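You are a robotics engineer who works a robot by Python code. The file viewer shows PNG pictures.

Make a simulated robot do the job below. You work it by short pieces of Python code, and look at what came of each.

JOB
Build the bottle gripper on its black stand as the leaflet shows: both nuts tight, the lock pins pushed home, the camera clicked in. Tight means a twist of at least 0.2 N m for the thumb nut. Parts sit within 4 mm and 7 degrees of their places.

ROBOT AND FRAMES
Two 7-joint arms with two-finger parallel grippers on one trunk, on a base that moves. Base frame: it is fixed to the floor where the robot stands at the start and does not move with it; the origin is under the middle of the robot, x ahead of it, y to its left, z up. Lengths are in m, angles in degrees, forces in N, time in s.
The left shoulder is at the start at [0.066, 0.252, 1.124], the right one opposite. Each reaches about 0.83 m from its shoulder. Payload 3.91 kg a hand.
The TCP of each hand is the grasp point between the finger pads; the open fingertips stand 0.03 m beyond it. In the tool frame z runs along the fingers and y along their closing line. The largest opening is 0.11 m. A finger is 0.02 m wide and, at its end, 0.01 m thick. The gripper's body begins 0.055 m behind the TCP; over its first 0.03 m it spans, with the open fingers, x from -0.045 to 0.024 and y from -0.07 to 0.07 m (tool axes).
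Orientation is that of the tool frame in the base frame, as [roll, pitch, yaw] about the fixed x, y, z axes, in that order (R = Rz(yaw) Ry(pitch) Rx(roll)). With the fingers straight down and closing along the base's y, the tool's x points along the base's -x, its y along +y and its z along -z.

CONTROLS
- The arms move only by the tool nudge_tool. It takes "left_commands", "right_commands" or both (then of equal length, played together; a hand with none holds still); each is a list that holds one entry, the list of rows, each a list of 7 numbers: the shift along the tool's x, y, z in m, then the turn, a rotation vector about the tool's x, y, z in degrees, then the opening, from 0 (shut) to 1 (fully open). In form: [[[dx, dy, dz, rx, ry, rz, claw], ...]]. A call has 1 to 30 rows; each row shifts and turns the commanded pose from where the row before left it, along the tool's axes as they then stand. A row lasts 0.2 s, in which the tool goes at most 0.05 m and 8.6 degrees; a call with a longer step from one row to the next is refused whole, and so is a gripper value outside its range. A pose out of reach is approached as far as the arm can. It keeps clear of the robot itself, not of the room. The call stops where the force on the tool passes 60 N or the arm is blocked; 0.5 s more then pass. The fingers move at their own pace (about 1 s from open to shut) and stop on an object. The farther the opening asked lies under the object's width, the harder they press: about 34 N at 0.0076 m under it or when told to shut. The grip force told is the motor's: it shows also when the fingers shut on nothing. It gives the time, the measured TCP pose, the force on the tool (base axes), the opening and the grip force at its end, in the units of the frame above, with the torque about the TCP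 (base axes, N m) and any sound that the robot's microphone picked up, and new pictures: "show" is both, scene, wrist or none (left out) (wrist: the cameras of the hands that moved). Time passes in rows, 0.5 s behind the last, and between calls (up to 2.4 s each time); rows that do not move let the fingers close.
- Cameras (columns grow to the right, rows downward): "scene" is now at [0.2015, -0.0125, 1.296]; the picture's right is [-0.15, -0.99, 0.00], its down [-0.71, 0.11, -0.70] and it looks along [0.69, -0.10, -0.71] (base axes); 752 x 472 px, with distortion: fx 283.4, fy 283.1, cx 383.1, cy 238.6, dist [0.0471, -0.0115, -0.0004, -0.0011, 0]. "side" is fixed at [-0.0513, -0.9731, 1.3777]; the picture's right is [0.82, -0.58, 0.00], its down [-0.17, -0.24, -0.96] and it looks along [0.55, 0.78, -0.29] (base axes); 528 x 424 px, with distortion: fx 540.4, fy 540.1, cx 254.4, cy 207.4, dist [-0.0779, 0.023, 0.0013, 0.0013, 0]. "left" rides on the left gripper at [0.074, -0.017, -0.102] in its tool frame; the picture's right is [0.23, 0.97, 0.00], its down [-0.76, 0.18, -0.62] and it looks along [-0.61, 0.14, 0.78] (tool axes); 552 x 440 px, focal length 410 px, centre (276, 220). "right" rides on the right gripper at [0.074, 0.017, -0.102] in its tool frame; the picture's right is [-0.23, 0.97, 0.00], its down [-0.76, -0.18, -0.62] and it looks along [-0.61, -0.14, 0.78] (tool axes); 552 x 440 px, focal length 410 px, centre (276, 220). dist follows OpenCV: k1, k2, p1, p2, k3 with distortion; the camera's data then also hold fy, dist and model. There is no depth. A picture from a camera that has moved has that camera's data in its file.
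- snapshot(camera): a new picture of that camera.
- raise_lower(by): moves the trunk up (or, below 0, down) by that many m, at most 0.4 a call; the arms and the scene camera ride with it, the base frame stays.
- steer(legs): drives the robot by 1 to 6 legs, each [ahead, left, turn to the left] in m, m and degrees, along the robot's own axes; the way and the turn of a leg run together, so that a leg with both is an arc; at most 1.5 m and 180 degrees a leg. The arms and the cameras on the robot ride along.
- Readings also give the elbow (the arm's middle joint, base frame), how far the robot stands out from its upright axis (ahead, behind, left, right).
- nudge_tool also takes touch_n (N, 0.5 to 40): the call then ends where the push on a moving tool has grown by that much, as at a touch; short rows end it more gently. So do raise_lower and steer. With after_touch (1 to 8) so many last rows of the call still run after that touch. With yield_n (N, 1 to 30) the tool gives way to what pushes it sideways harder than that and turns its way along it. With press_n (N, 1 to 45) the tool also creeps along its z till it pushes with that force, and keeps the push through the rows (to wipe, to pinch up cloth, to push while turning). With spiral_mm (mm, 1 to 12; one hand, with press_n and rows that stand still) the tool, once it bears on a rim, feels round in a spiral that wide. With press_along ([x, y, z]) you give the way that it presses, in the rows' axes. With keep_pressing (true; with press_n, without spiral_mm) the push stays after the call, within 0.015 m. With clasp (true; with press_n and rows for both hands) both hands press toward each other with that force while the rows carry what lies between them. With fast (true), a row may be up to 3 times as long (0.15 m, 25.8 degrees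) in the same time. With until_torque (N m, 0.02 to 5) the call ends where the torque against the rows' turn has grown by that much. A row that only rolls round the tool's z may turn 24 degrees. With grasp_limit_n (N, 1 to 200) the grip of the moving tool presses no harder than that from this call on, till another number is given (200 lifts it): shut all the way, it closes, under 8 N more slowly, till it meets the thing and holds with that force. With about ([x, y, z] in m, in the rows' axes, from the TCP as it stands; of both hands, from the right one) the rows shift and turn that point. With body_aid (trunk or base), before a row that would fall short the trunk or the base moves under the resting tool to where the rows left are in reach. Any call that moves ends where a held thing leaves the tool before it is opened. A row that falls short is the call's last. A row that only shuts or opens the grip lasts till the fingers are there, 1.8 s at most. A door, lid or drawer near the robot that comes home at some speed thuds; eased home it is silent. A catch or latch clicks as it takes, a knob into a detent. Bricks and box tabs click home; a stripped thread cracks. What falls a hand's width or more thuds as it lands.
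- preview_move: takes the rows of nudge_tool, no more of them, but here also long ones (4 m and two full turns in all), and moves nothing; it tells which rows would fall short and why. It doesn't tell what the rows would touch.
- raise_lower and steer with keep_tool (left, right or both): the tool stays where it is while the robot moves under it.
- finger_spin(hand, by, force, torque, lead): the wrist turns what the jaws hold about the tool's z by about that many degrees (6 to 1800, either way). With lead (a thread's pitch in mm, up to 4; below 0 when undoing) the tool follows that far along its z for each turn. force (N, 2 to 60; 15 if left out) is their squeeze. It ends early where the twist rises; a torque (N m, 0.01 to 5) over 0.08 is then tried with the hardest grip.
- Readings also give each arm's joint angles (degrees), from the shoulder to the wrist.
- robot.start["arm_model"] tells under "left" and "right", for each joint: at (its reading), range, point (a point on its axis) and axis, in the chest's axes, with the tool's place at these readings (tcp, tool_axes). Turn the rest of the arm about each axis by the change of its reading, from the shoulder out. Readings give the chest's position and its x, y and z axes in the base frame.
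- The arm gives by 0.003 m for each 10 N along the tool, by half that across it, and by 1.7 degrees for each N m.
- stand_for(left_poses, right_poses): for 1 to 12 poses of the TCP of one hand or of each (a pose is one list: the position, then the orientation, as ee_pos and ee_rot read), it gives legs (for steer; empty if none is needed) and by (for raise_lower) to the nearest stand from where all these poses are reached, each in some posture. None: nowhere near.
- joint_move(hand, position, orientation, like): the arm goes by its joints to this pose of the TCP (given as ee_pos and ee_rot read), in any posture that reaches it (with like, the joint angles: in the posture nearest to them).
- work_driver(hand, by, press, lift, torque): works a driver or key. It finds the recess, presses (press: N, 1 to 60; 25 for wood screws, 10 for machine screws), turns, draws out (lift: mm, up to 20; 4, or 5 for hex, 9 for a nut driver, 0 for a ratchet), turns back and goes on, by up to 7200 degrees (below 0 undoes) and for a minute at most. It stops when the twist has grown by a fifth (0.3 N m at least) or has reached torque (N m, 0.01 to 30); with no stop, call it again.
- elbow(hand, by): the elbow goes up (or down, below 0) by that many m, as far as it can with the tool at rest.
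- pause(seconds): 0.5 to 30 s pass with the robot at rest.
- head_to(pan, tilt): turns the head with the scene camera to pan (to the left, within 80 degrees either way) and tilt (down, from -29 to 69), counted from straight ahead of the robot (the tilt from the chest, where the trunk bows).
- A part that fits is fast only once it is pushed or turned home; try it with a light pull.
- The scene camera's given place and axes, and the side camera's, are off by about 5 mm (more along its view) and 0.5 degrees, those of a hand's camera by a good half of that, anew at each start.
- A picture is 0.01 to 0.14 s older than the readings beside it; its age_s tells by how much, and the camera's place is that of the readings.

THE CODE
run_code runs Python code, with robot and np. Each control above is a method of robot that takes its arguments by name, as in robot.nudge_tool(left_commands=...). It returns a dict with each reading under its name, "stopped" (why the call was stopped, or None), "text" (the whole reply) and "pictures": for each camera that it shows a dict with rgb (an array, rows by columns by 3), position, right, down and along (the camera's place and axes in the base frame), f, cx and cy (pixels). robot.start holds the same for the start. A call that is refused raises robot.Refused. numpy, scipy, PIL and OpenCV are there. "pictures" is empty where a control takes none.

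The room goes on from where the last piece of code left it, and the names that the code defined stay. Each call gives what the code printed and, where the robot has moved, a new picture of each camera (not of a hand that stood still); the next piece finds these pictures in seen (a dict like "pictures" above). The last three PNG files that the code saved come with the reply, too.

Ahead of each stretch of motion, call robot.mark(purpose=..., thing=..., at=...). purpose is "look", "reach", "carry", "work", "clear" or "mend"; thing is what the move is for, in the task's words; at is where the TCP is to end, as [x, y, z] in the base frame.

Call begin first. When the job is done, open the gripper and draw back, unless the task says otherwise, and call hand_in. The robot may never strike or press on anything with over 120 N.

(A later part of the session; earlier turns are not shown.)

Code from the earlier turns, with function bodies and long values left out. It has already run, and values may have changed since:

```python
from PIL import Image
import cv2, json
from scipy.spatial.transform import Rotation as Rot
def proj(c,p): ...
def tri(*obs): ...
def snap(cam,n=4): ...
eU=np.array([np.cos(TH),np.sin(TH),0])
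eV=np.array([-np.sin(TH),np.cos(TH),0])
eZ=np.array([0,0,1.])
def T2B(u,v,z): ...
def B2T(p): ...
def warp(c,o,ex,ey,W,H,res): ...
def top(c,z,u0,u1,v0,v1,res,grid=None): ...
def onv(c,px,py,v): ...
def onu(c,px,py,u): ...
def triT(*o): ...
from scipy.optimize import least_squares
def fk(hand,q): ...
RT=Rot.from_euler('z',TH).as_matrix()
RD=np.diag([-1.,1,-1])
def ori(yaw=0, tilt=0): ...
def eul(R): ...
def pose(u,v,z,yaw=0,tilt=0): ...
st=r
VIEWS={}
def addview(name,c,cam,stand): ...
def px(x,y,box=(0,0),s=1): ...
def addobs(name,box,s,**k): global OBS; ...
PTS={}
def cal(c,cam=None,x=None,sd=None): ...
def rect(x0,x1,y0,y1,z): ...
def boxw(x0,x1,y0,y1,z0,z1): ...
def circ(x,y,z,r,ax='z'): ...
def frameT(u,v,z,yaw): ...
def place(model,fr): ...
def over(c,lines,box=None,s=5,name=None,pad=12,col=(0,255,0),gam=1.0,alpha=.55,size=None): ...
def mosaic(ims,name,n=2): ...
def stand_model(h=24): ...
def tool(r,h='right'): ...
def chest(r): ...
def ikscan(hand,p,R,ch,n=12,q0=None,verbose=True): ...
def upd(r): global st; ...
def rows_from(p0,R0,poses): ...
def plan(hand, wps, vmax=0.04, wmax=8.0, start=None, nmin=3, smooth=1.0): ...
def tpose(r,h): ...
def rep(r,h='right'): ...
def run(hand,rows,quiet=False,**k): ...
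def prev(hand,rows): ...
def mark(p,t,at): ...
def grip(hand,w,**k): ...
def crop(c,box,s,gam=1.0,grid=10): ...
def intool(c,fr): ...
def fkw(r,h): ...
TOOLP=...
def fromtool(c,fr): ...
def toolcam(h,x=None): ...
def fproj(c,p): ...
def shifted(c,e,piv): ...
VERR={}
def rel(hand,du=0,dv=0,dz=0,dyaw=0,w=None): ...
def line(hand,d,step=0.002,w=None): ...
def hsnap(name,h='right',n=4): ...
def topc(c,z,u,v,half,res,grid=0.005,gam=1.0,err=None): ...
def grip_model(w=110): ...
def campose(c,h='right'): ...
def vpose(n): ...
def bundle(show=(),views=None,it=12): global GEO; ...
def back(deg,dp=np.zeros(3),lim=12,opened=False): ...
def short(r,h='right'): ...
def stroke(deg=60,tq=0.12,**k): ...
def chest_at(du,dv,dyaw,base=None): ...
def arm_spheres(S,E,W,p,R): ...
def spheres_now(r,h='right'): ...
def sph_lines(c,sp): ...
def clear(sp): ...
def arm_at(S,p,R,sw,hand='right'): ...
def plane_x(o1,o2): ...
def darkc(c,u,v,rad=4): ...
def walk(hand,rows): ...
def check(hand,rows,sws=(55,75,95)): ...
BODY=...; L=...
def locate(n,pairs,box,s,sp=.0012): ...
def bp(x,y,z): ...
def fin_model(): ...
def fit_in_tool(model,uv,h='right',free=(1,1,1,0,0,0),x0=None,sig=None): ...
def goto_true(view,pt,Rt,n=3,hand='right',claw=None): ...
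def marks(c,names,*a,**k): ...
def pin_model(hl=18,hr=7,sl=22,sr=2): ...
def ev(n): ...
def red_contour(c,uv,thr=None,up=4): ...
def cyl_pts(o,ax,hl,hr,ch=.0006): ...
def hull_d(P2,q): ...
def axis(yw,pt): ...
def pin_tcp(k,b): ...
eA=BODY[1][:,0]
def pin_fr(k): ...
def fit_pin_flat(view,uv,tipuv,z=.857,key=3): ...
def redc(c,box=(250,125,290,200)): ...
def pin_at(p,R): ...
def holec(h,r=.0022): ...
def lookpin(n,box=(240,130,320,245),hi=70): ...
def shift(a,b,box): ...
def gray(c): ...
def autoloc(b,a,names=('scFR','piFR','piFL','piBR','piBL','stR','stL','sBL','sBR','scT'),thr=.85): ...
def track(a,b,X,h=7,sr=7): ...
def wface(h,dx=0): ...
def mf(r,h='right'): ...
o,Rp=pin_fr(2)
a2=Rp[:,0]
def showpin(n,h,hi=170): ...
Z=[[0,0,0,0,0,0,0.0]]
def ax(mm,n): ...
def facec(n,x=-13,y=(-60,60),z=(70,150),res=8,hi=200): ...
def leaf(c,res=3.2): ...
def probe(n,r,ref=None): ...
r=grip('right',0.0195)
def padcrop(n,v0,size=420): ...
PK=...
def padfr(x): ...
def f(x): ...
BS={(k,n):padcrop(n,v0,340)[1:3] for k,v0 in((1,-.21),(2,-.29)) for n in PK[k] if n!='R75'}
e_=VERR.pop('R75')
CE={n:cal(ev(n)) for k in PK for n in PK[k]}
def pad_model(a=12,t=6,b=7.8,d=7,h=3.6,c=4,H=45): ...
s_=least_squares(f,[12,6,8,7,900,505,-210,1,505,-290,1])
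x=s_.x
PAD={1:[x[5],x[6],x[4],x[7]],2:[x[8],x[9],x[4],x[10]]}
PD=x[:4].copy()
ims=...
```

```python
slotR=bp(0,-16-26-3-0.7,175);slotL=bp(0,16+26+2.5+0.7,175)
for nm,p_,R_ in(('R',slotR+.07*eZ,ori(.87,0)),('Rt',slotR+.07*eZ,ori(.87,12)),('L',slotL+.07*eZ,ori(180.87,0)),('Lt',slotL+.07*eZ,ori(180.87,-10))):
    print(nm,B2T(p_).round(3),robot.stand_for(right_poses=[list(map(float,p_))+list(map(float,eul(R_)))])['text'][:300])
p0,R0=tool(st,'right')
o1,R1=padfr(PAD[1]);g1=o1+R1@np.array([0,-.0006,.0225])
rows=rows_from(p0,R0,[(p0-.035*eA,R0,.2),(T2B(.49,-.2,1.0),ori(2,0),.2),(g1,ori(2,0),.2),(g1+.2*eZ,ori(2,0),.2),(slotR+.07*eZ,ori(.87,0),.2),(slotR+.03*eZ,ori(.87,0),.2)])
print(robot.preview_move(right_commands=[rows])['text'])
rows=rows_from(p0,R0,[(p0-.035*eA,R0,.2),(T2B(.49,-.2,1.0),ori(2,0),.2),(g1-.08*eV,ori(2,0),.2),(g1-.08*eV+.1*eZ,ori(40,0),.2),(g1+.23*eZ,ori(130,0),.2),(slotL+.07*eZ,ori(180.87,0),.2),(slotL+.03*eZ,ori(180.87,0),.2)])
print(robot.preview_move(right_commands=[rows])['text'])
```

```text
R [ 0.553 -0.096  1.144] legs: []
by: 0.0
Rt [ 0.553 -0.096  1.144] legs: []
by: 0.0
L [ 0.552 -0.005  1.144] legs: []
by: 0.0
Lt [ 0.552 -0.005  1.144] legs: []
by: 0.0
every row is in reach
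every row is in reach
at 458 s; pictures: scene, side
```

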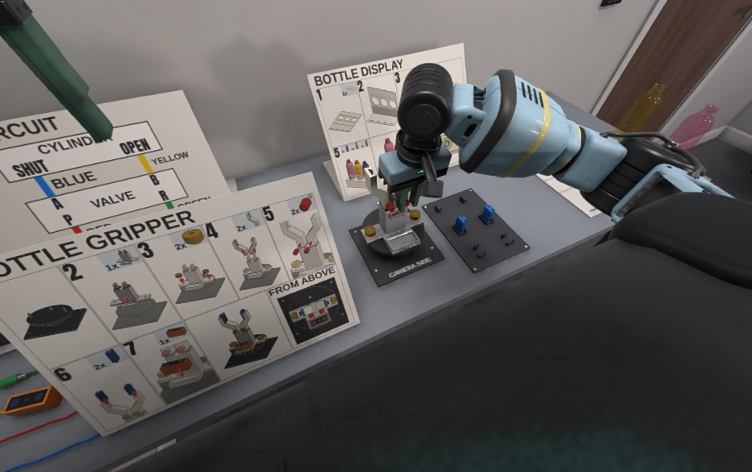

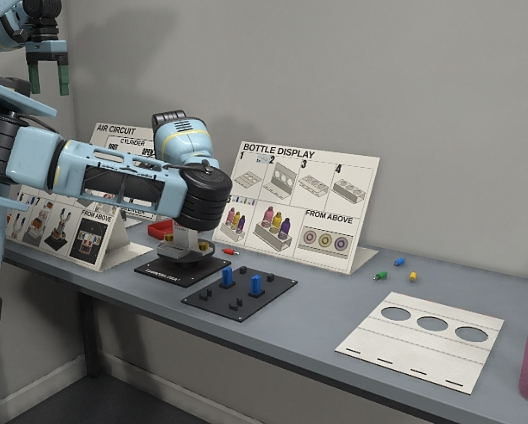

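```python
g1=o1+R1@np.array([0,-.0006,.022]);RP=ori(2.0,0)
mark('reach','first blue pad',g1)
rows=plan('right',[(p0-.048*eA+.002*eZ,R0,.0195),(T2B(.474,-.17,1.005),ori(1.5,3),.028),(g1+.025*eZ,RP,.030)],vmax=.028,smooth=.6)
print([B2T(p).round(3) for p,R in walk('right',rows)],[round(w[6]*110) for w in rows])
r=run('right',rows);c=hsnap('R91',n=6)
over(c,place(pad_model(*PD,H=41),padfr(PAD[1]))+place(pad_model(*PD,H=41),padfr(PAD[2])),box=(20,0,480,260),s=3,name='a.png',gam=.7,alpha=.4)
```

```text
[array([ 0.513, -0.067,  1.019]), array([ 0.496, -0.067,  1.02 ]), array([ 0.477, -0.074,  1.019]), array([ 0.474, -0.097,  1.016]), array([ 0.474, -0.122,  1.012]), array([ 0.474, -0.148,  1.008]), array([ 0.477, -0.17 ,  1.   ]), array([ 0.487, -0.185,  0.983]), array([ 0.498, -0.198,  0.964]), array([ 0.506, -0.207,  0.951]), array([ 0.509, -0.211,  0.944])] [20, 20, 20, 22, 24, 26, 28, 29, 29, 30, 30]
t 461.1 right [ 0.509  -0.2102  0.9447] [1.8 0.2 0. ] F [ 0.4 -0.6  0.1] M [0.01 0.02 0.  ] w 0.0312 gf 0.0 q [69.7, 61.4, -58.1, 101.3, 73.7, -92.3, 33.1] elb [ 0.24 -0.37  1.13] stop None
    ["right joints allow a turn about the tool's z of: [140.0, -200.0]"]
at 461 s; pictures: scene, right, side, a.png
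```

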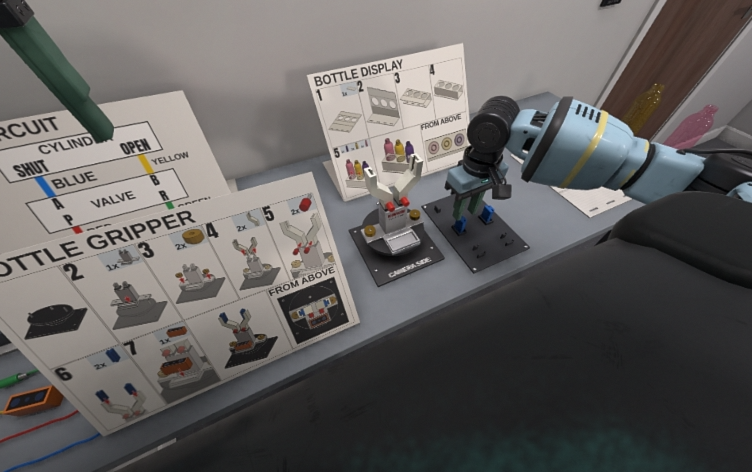

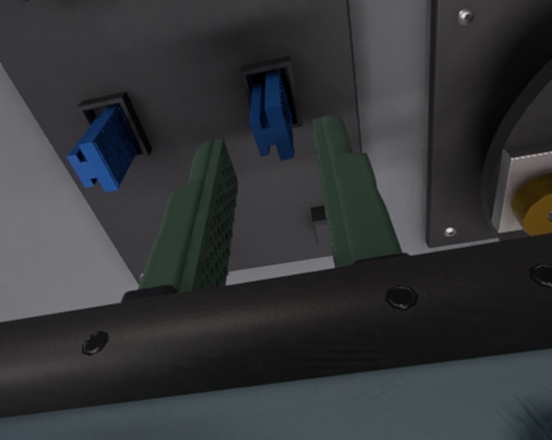

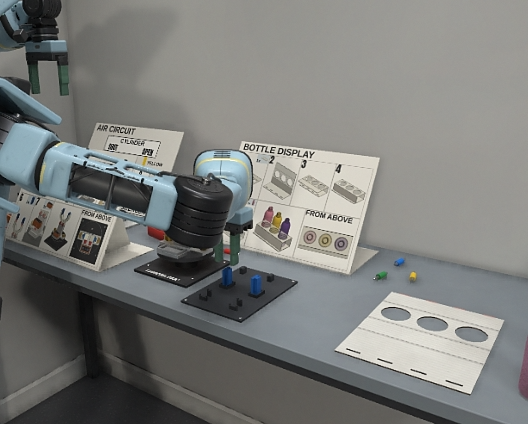

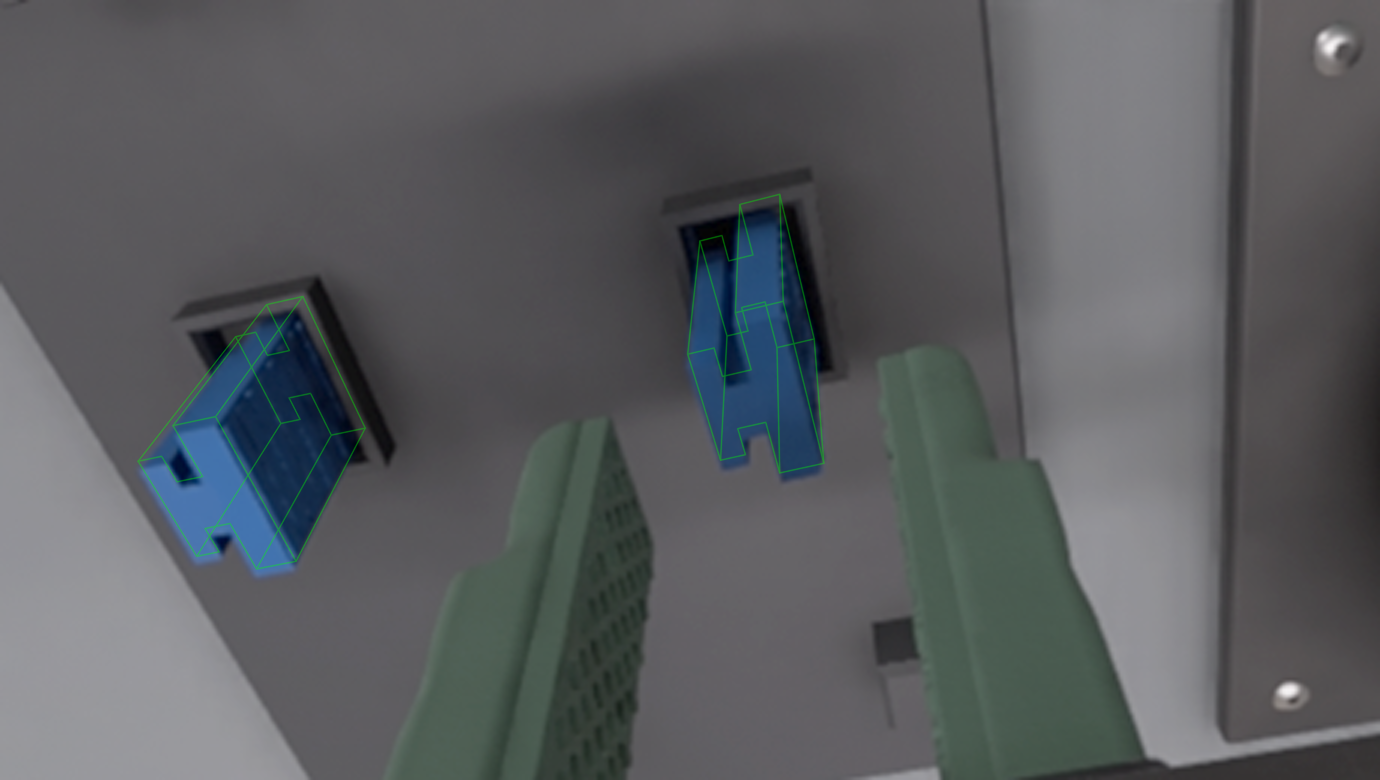

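```python
def padpts(k):
    a,t,b,d=PD;o_,R_=padfr(PAD[k]);return o_+np.array([[-a,t,0],[a,t,0],[-a,0,0],[a,0,0],[-b,-d,0],[b,-d,0]])/1000@R_.T
P1,P2=padpts(1),padpts(2)
p,R=locate('R91',[(P1[1],(821,472)),(P1[3],(781,481)),(P1[5],(722,470)),(P1[4],(689,364)),(P2[1],(296,570)),(P2[3],(257,578)),(P2[5],(198,565)),(P2[4],(139,468)),(PTS['scFR'],(1341,51)),(PTS['scBR'],(1292,697)),(PTS['sBR'],(1229,742))],(20,0),3)
r=run('right',goto_true('R91',g1,RP,n=4,claw=.022),touch_n=4,quiet=True)
c=hsnap('R92',n=6)
r=grip('right',0,grasp_limit_n=22);c=hsnap('R93',n=6)
ims=[over(VIEWS[n],place(pad_model(*PD,H=41),padfr(PAD[1])),box=(220,70,330,230),s=6,gam=.6,alpha=.4) for n in('R92','R93')]
Image.fromarray(np.hstack(ims)).save('a.png')
```

```text
R91 true [ 0.5083 -0.2103  0.9433] [ 1.73  0.3  -0.15] err [-0.8 -0.1 -1.4] res [1.7 0.3 0.4 0.3 0.3 0.3 0.3 0.7 1.6 0.7 1.1]
t 463.5 right [ 0.5092 -0.2111  0.9198] [ 2.3 -0.3  0.4] F [ 0.9 -0.2  0.5] M [-0.01 -0.01 -0.05] w 0.0125 gf 20.5 q [67.7, 60.4, -58.8, 99.2, 72.4, -89.9, 31.5] elb [ 0.24 -0.36  1.12] stop None
    ['left_mean force: [-0.17, -0.12, 0.28]', 'right_mean force: [0.05, 0.1, -0.11]', "right joints allow a turn about the tool's z of: [140.0, -200.0]"]
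at 464 s; pictures: scene, right, side, a.png
```

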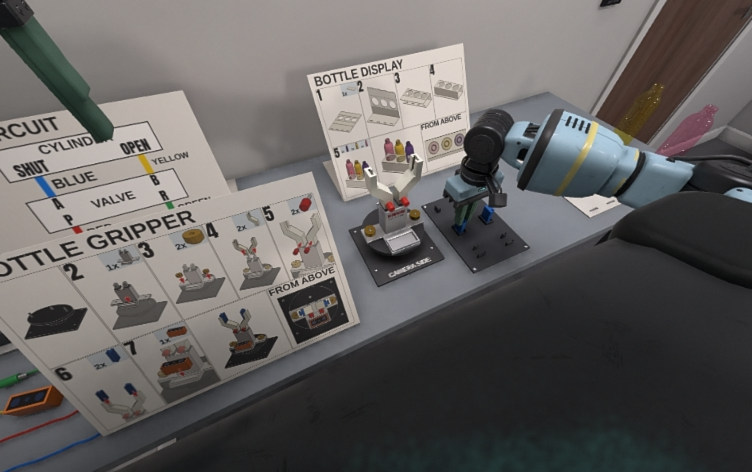

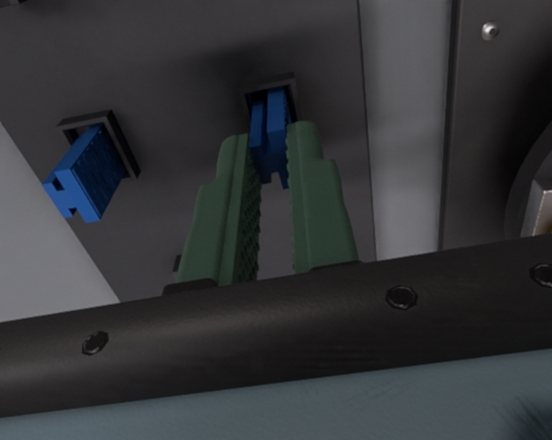

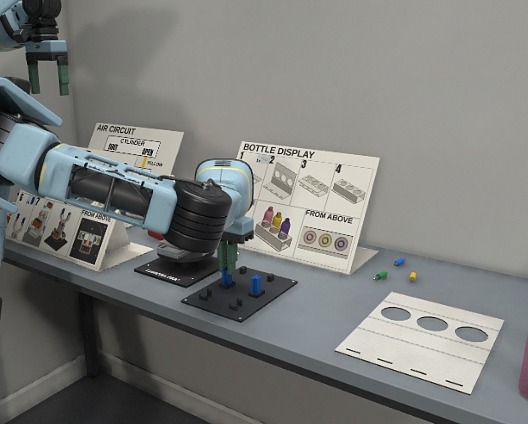

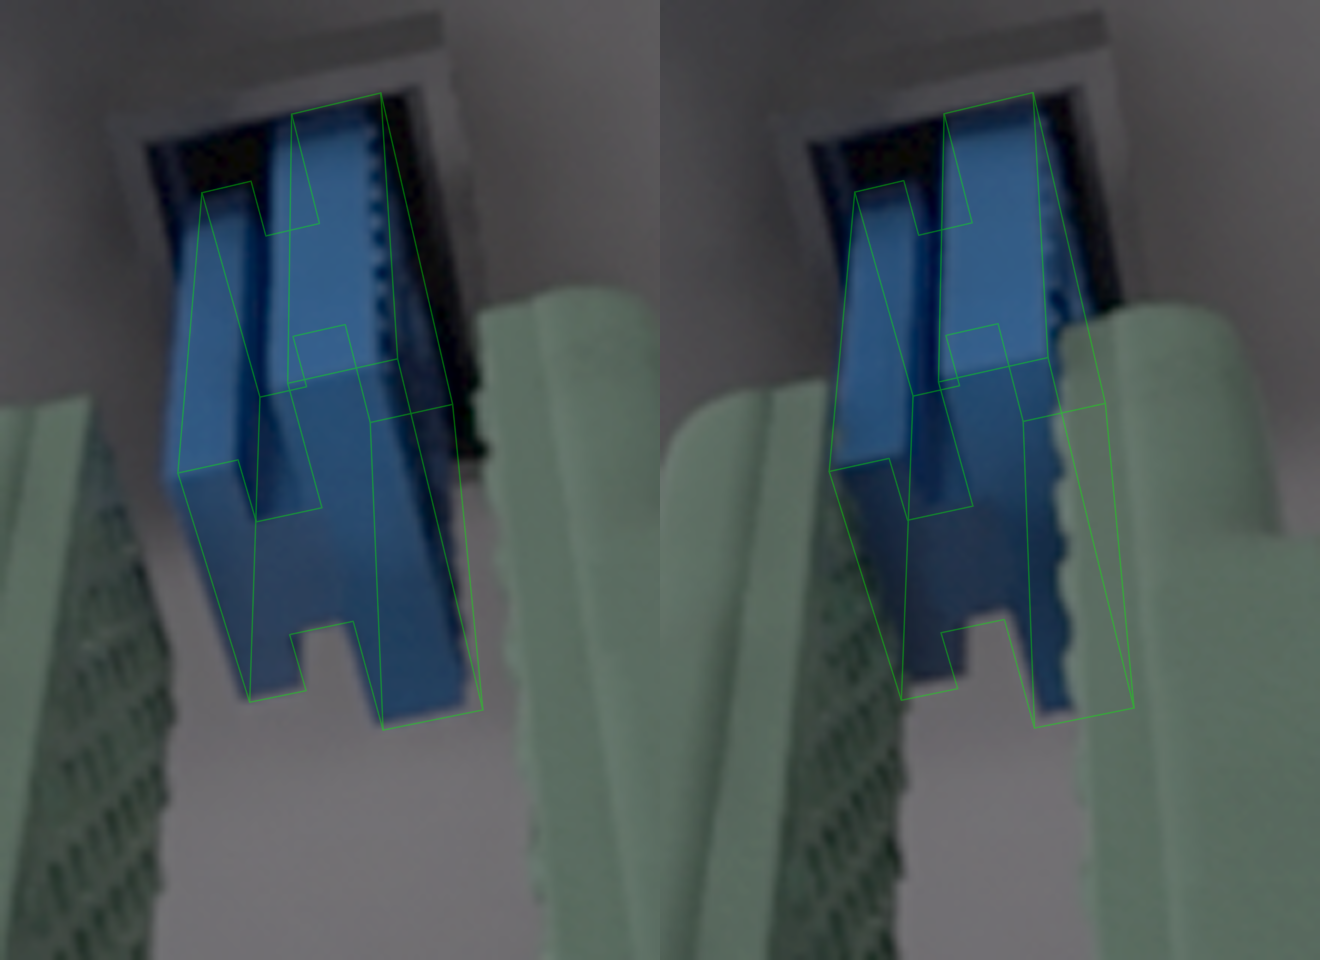

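```python
p0,R0=tool(st,'right');RS=ori(.87,0)
mark('carry','first blue pad',slotR+.032*eZ)
rows=plan('right',[(p0+.05*eZ,None,None),(T2B(.535,-.175,1.158),RS,None),(slotR+.076*eZ,RS,None)],vmax=.03)
print([B2T(p).round(3) for p,R in walk('right',rows)],check('right',rows))
r=run('right',rows);c=hsnap('R94',n=8)
def ftop(sgn,lean=0):
    pr=np.array([[-13,0],[-4.3,0],[-4.3,3.1],[-8.2,3.1],[-8.2,7.5],[8.2,7.5],[8.2,3.1],[4.3,3.1],[4.3,0],[13,0],[13,12.3],[-13,12.3],[-13,0]],float)
    return pr
def slot_model(): 
    pr=ftop(1)*[1,-1];return [np.c_[pr,np.zeros(len(pr))]]+[np.array([[*q,0],[*q,-32]]) for q in pr[[0,9,11]]]
SLR=[552.9,-95.0,1073.5,.87]
over(c,place(slot_model(),padfr(SLR))+L,box=(100,0,460,260),s=3.8,name='a.png',gam=.8,alpha=.4)
```

```text
[array([ 0.509, -0.211,  0.93 ]), array([ 0.509, -0.211,  0.949]), array([ 0.511, -0.209,  0.979]), array([ 0.514, -0.204,  1.007]), array([ 0.518, -0.198,  1.036]), array([ 0.522, -0.193,  1.065]), array([ 0.526, -0.187,  1.094]), array([ 0.53 , -0.182,  1.123]), array([ 0.535, -0.172,  1.146]), array([ 0.54 , -0.152,  1.155]), array([ 0.547, -0.124,  1.153]), array([ 0.551, -0.105,  1.151]), array([ 0.553, -0.096,  1.15 ])] {'grip': 0.155, 'disp': 0.214, 'air': 0.441, 'wall': 0.358}
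t 466.5 right [ 0.5541 -0.0952  1.1503] [ 0.8  0.2 -0.4] F [-0.  -0.4 -0.5] M [-0.01 -0.01  0.01] w 0.0125 gf 20.2 q [113.4, 45.3, -80.9, 92.8, 95.9, -104.3, 47.9] elb [ 0.34 -0.3   1.26] stop None
    ["right joints allow a turn about the tool's z of: [120.0, -220.0]"]
at 467 s; pictures: scene, right, side, a.png
```

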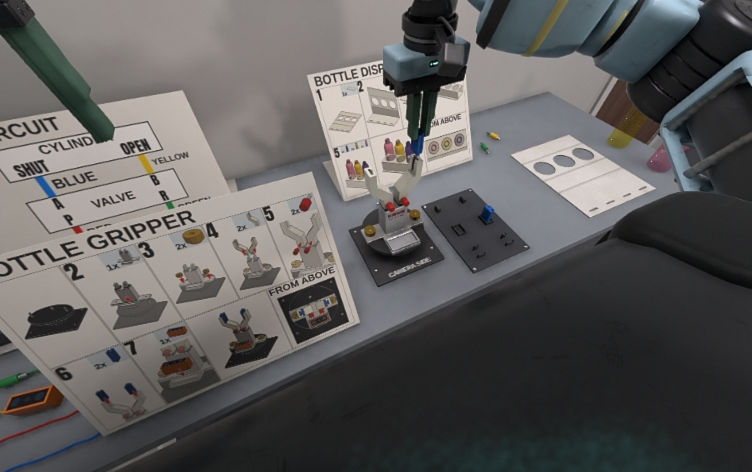

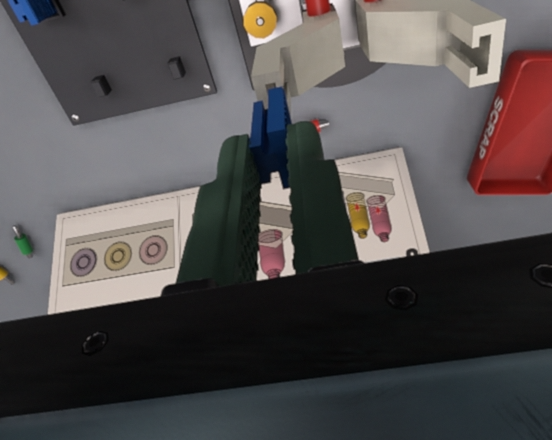

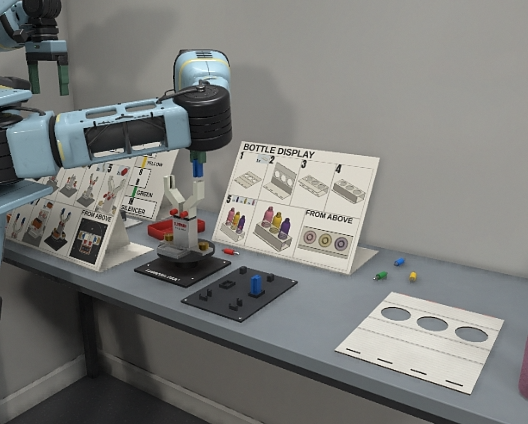

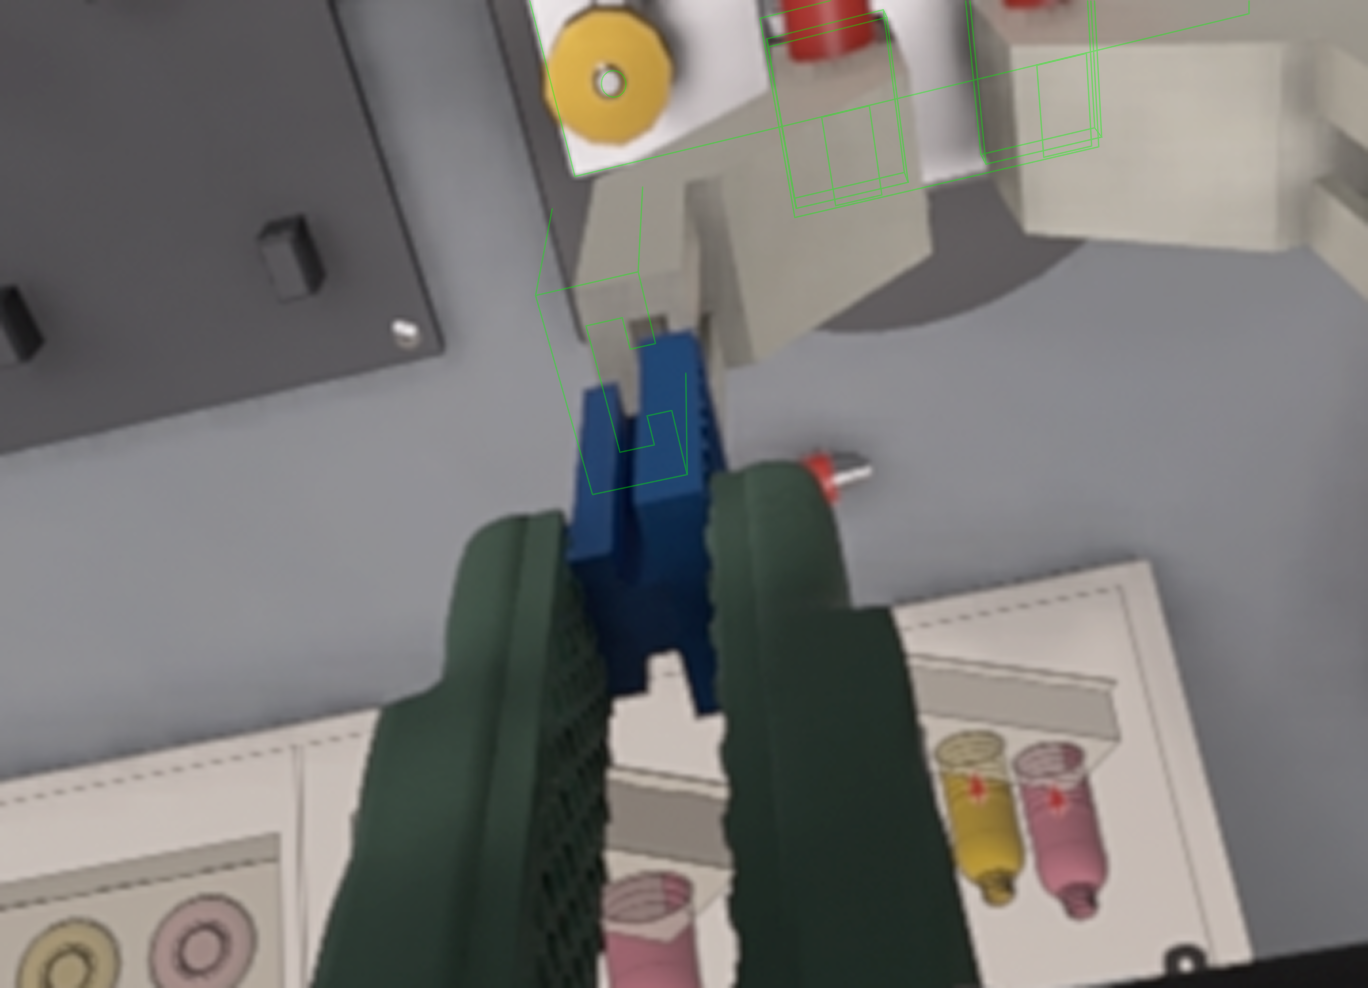

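```python
def zoom(n,box,s,lo=0,hi=200,name='a.png',grid=0):
    im=np.asarray(VIEWS[n]['rgb']).astype(float)[box[1]:box[3],box[0]:box[2]];im=(np.clip((im-lo)/(hi-lo),0,1)*255).astype(np.uint8)
    im=cv2.resize(im,None,fx=s,fy=s,interpolation=cv2.INTER_CUBIC)
    if name: Image.fromarray(im).save(name)
    return im
c=hsnap('R94',n=16)
zoom('R94',(235,30,325,200),7,0,190,'a.png');zoom('R94',(350,0,520,100),8,60,200,'b.png')
marks(c,['stR','scT','scT2','tBL','tBR','dTL','dTR','dBL','dBR'],'c.png',(0,0,552,330),2.5)
```

```text
at 467 s; pictures: a.png, b.png, c.png
```

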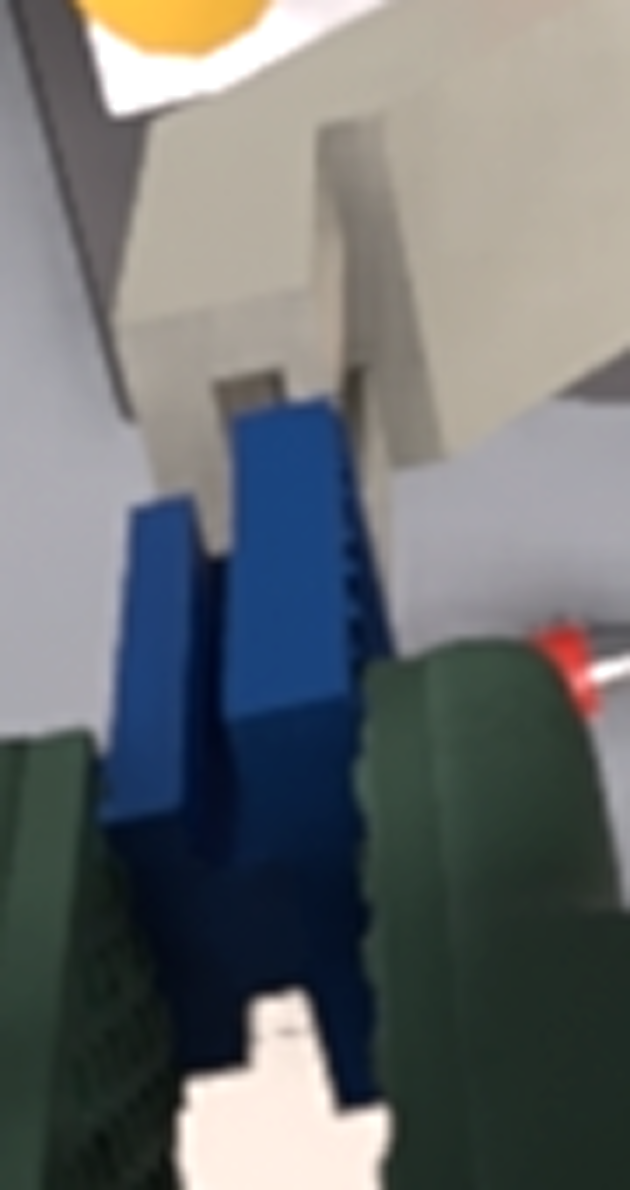

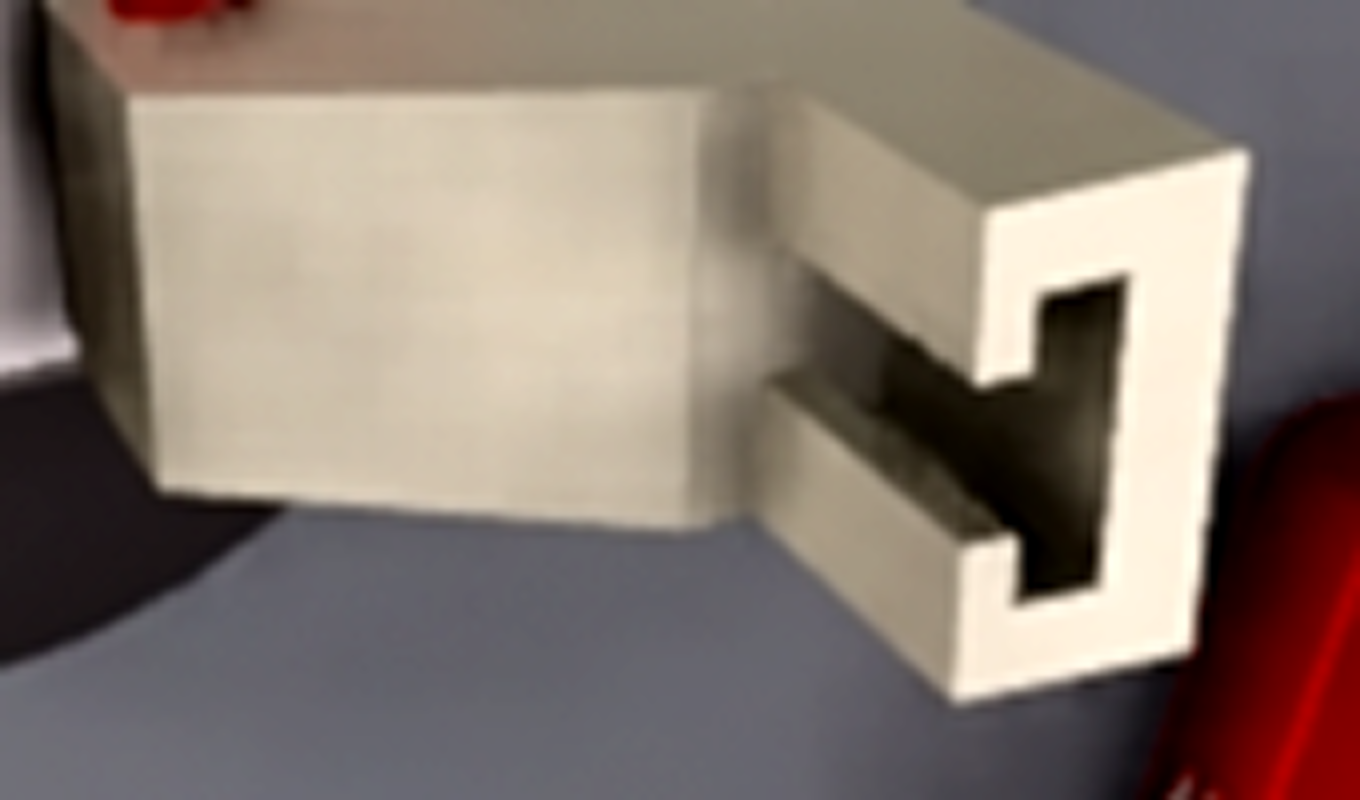

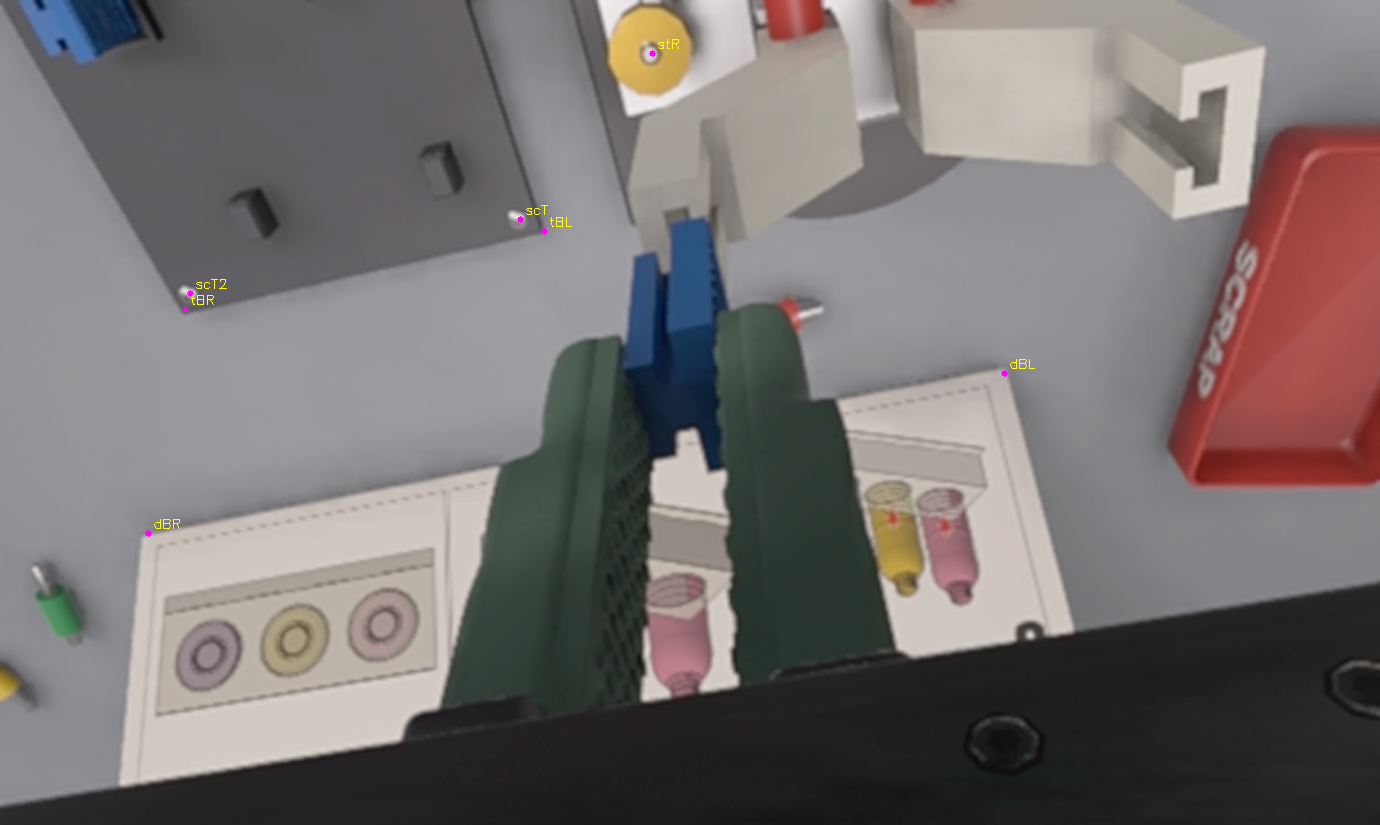

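```python
p,R=locate('R94',[(PTS['stR'],(651,53)),(PTS['scT'],(517,220)),(PTS['scT2'],(187,294)),(PTS['tBL'],(541,232)),(PTS['tBR'],(184,313)),(PTS['dBL'],(1005,369)),(PTS['dBR'],(142,536)),(P2[1],(96,57))],(0,0),2.5)
c=cal(ev('R94'))
Lp=[(986,208),(1250,147),(1193,652),(953,706),(973,391),(1031,378),(1039,294),(1131,273),(1099,588),(1015,606),(1019,531),(962,544)]
def bpz(c,uv,z):
    o_=np.array(c['position']);d=np.array(c['along'])+np.array(c['right'])*(uv[0]-c['cx'])/c['f']+np.array(c['down'])*(uv[1]-c['cy'])/c['f'];return o_+d*(z-o_[2])/d[2]
tob=lambda P:(BODY[1].T@(P-BODY[0]))*1000
print(fproj(c,bpz(c,(100,100),1.0)[None]))
print(np.array([tob(bpz(c,px(*q,(350,0),8),1.073)) for q in Lp]).round(1))
def fr6(x): return T2B(*np.array(x[:3])/1000),RT@Rot.from_euler('ZYX',x[3:6],degrees=True).as_matrix()
def fitfr(c,M,uv,x0,sig):
    x0=np.array(x0,float);M=np.array(M,float)/1000
    def f(x):
        o_,R_=fr6(x);return np.concatenate([((fproj(c,o_+M@R_.T)-np.array(uv))/.35).ravel(),(x-x0)/np.array(sig)])
    s=least_squares(f,x0);print(s.x.round(2),'res',np.abs(s.fun[:-6]*.35).max().round(2),'sd',np.sqrt(np.diag(np.linalg.inv(s.jac.T@s.jac))).round(2));return s.x
ML=[(13,0,0),(13,-12,0),(-13,-12,0),(-13,0,0),(4.3,0,0),(4.3,-2.8,0),(8.3,-2.8,0),(8.3,-7.3,0),(-8.3,-7.3,0),(-8.3,-2.8,0),(-4.3,-2.8,0),(-4.3,0,0),(13,0,-32),(-13,0,-32)]
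SL=fitfr(c,ML,[px(*q,(350,0),8) for q in Lp+[(783,74),(750,514)]],[552,-7,1073,180.87,0,0],[3,5,1,3,1.5,2])
MR=[(-13,-12,0),(-13,0,0),(-8.3,-7.3,0),(-8.3,-2.8,0),(-13,0,-32),(-13,4.5,-32),(13,4.5,-32)]
SR=fitfr(c,MR,[px(*q,(235,30),7) for q in[(112,323),(310,285),(212,379),(282,367),(317,125),(382,114),(447,457)]],[553,-90,SL[2],.87,0,0],[3,5,.5,2,1.5,2])
a,t,b,d=12,6,8,7.2;H=42
MP=[(-a,0,-H),(-a,t,-H),(-b,-d,-H),(-b,-3.2,-H),(-a,0,0),(-a,t,0),(-b,-d,0),(-b,-3.2,0),(b,-d,0),(b,-3.2,0),(a,0,0),(4,0,0)]
uvP=[px(*q,(235,30),7) for q in[(235,414),(328,397),(131,509),(192,495),(226,719),(346,694),(104,824),(183,808),(184,1077),(249,1066),(336,1110),(304,985)]]
x0=list(B2T(p+R@np.array([0,.0004,.0225]))*1000)+[.8,0,0]
for H in (40,42,44):
    MP=[(m[0],m[1],-H if m[2] else 0) for m in MP];print(H);xp=fitfr(c,MP,uvP,x0,[2,.3,1,.7,2,1])
print(np.round(x0,2))
```

```text
R94 true [ 0.5544 -0.0954  1.1495] [ 0.72  0.21 -0.23] err [ 0.3 -0.2 -0.8] res [0.4 0.4 0.3 0.4 0.9 1.6 1.4 0.4]
[[100. 100.]]
[[-12.   41.4 174. ]
 [-12.   54.2 174. ]
 [ 14.5  54.2 174. ]
 [ 14.7  41.3 174. ]
 [ -2.8  41.3 174. ]
 [ -2.8  44.2 174. ]
 [ -7.1  44.3 174. ]
 [ -7.1  48.9 174. ]
 [  9.6  48.7 174. ]
 [  9.6  44.3 174. ]
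 [  5.4  44.2 174. ]
 [  5.4  41.3 174. ]]
[ 552.14   -9.43 1075.46  180.41    0.39    0.87] res 1.49 sd [0.21 0.22 0.54 0.22 0.22 0.23]
[ 553.    -90.14 1075.36    0.17   -0.08    1.61] res 1.03 sd [0.18 0.11 0.47 0.41 0.24 0.24]
40
[ 555.29  -95.09 1124.82    0.97   -0.56   -0.68] res 1.21 sd [0.24 0.07 0.43 0.23 0.16 0.13]
42
[ 555.66  -95.18 1124.19    0.99   -1.48   -0.94] res 1.2 sd [0.25 0.07 0.43 0.23 0.16 0.13]
44
[ 555.98  -95.25 1123.64    1.02   -2.33   -1.18] res 1.2 sd [0.25 0.07 0.44 0.24 0.15 0.12]
[ 554.51  -95.1  1126.98    0.8     0.      0.  ]
at 467 s; pictures: none, as the robot has not moved
```

```python
H=40;MP=[(m[0],m[1],-H if m[2] else 0) for m in MP];xp=fitfr(c,MP,uvP,x0,[2,.3,1,.5,2,.15])
op,Rp_=fr6(xp);PB=R.T@(op-Rp_[:,2]*H/1000-p);PR=R.T@Rp_   # pad foot and axes in the tool
print(PB)
SRt=[SR[0],SR[1]+.1,SR[2],.5,0,1.4];os_,Rs_=fr6(SRt);Rt=Rs_@PR.T
pt=os_+Rs_[:,2]*.0015-Rt@PB
r=run('right',goto_true('R94',pt,Rt,n=4),touch_n=2.5)
c=hsnap('R95',n=16)
def zoomg(n,box,s,lo=0,hi=200,name='a.png'):
    im=zoom(n,box,s,lo,hi,None);Image.fromarray(im).save(name);return im
zoom('R95',(235,60,305,130),14,0,190,'a.png');
```

```text
[ 555.36  -95.15 1124.7     1.13   -0.52   -0.39] res 1.16 sd [0.24 0.07 0.43 0.22 0.16 0.1 ]
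[-0.0011  0.0002  0.0648]
t 467.6 right [ 0.5526 -0.092   1.142 ] [ 0.4 -0.4  1.6] F [-0.2  0.3  0.2] M [0.01 0.01 0.01] w 0.0125 gf 20.3 q [112.1, 45.8, -80.4, 93.2, 96.8, -102.9, 48.6] elb [ 0.33 -0.3   1.25] stop None
    ["right joints allow a turn about the tool's z of: [120.0, -220.0]"]
at 468 s; pictures: scene, right, side, a.png
```

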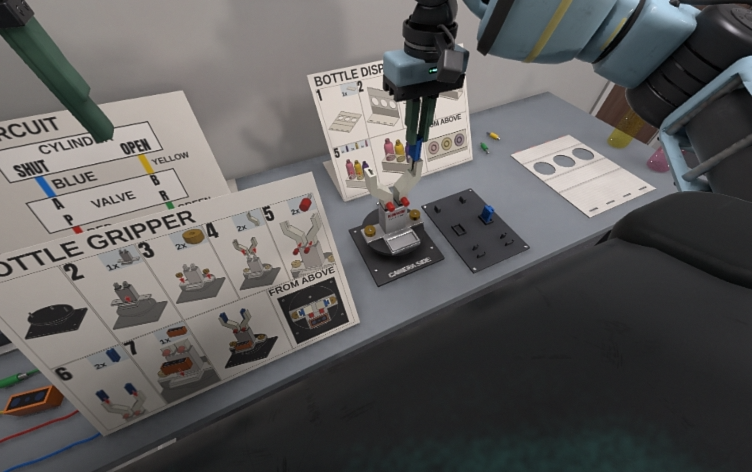

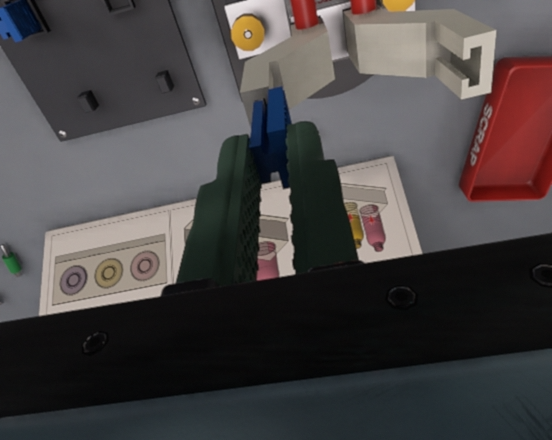

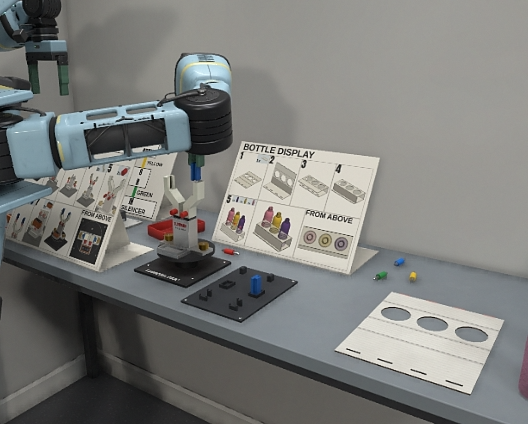

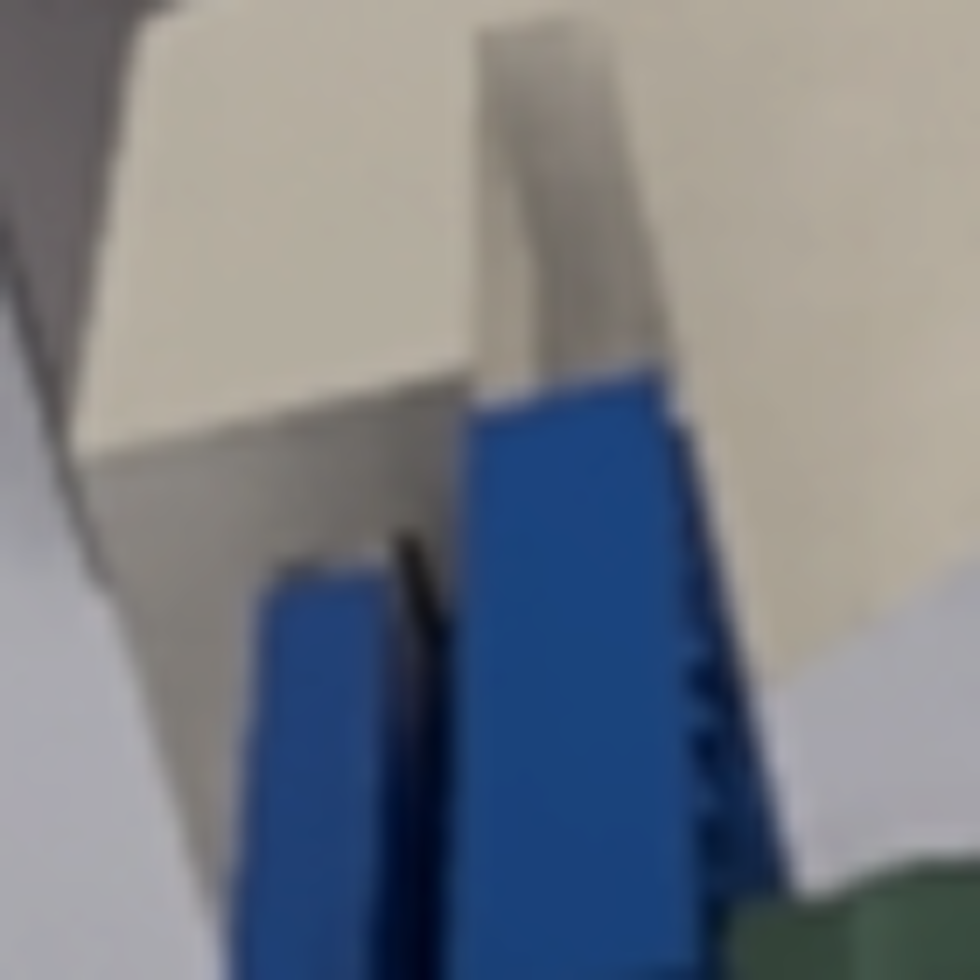

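```python
dn=-Rs_[:,2]
mark('work','first blue pad',pt+dn*.0335)
rows=line('right',.0006*eV,step=.002)+line('right',dn*.004,step=.001)+line('right',dn*.008,step=.002)
r=run('right',rows,touch_n=2.5)
c=hsnap('R96',n=16);zoom('R96',(235,60,305,130),14,0,190,'a.png');
```

```text
t 469.4 right [ 0.5518 -0.0917  1.1405] [ 0.4 -0.4  1.7] F [ 0.2 -0.6  0.2] M [ 0.01 -0.01  0.01] w 0.0125 gf 20.3 q [111.7, 45.9, -80.3, 93.5, 96.7, -102.7, 48.8] elb [ 0.34 -0.3   1.25] stop stopped in row 7 (right hand): the force on the tool changed by as much as was asked; the commanded pose now lies on the row's line, as far along as the tool got
    ["right joints allow a turn about the tool's z of: [120.0, -220.0]", "stopped in row 7 (right hand): the force on the tool changed by as much as was asked; the commanded pose now lies on the row's line, as far along as the tool got"]
at 469 s; pictures: scene, side, a.png
```

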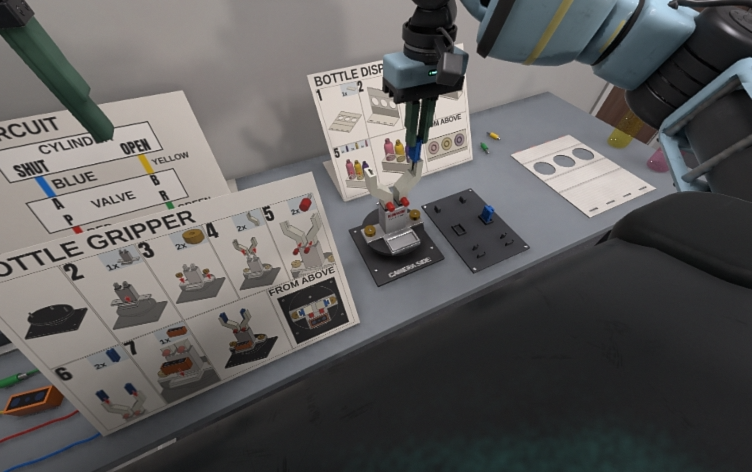

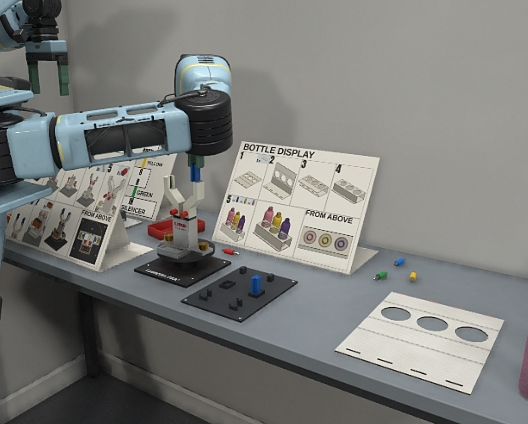

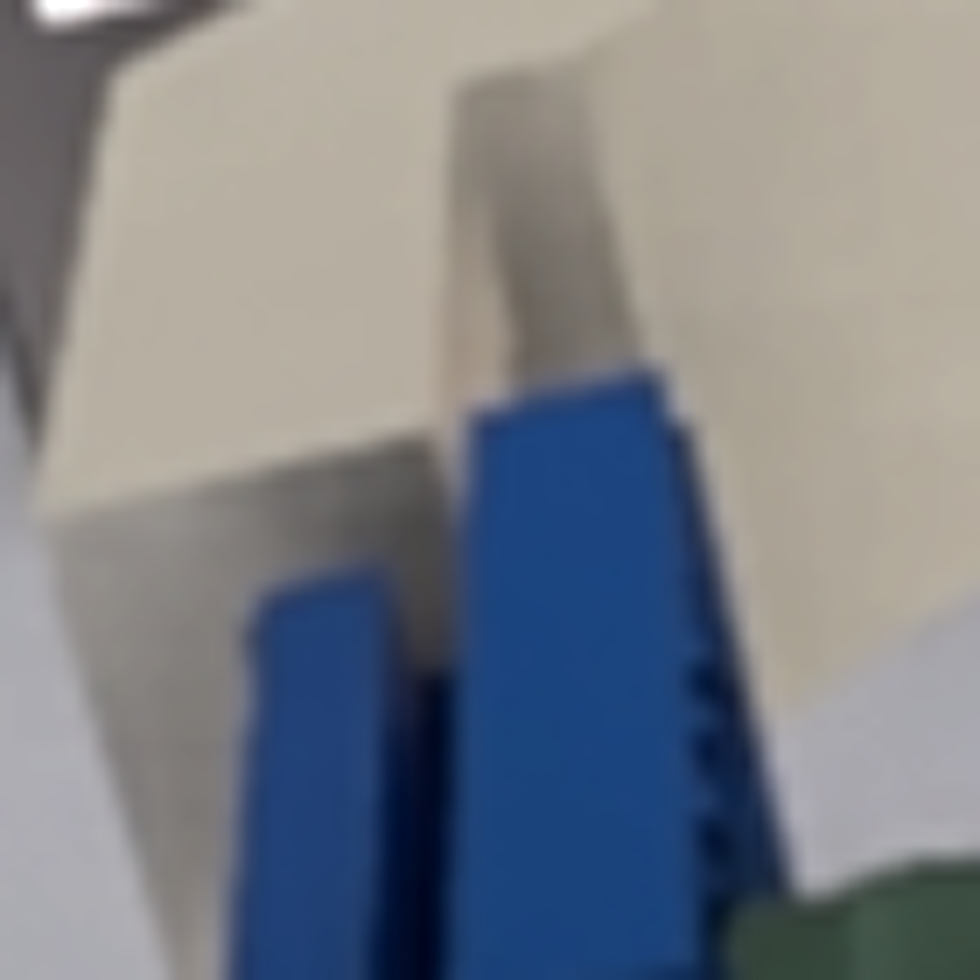

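```python
rows=line('right',.0011*eU-.0007*eV+.0003*eZ,step=.002)+Z+line('right',dn*.003,step=.001)+line('right',dn*.006,step=.002)
r=run('right',rows,touch_n=2.5)
c=hsnap('R97',n=16);zoom('R97',(235,60,305,130),14,0,190,'a.png');
```

```text
t 471.5 right [ 0.5526 -0.0925  1.1314] [ 0.4 -0.4  1.7] F [ 0.  -1.1  0.1] M [ 0.02  0.   -0.01] w 0.0125 gf 20.2 q [110.8, 46.0, -80.5, 93.8, 96.0, -101.9, 48.7] elb [ 0.33 -0.3   1.25] stop None
    ["right joints allow a turn about the tool's z of: [120.0, -220.0]"]
at 471 s; pictures: scene, right, side, a.png
```

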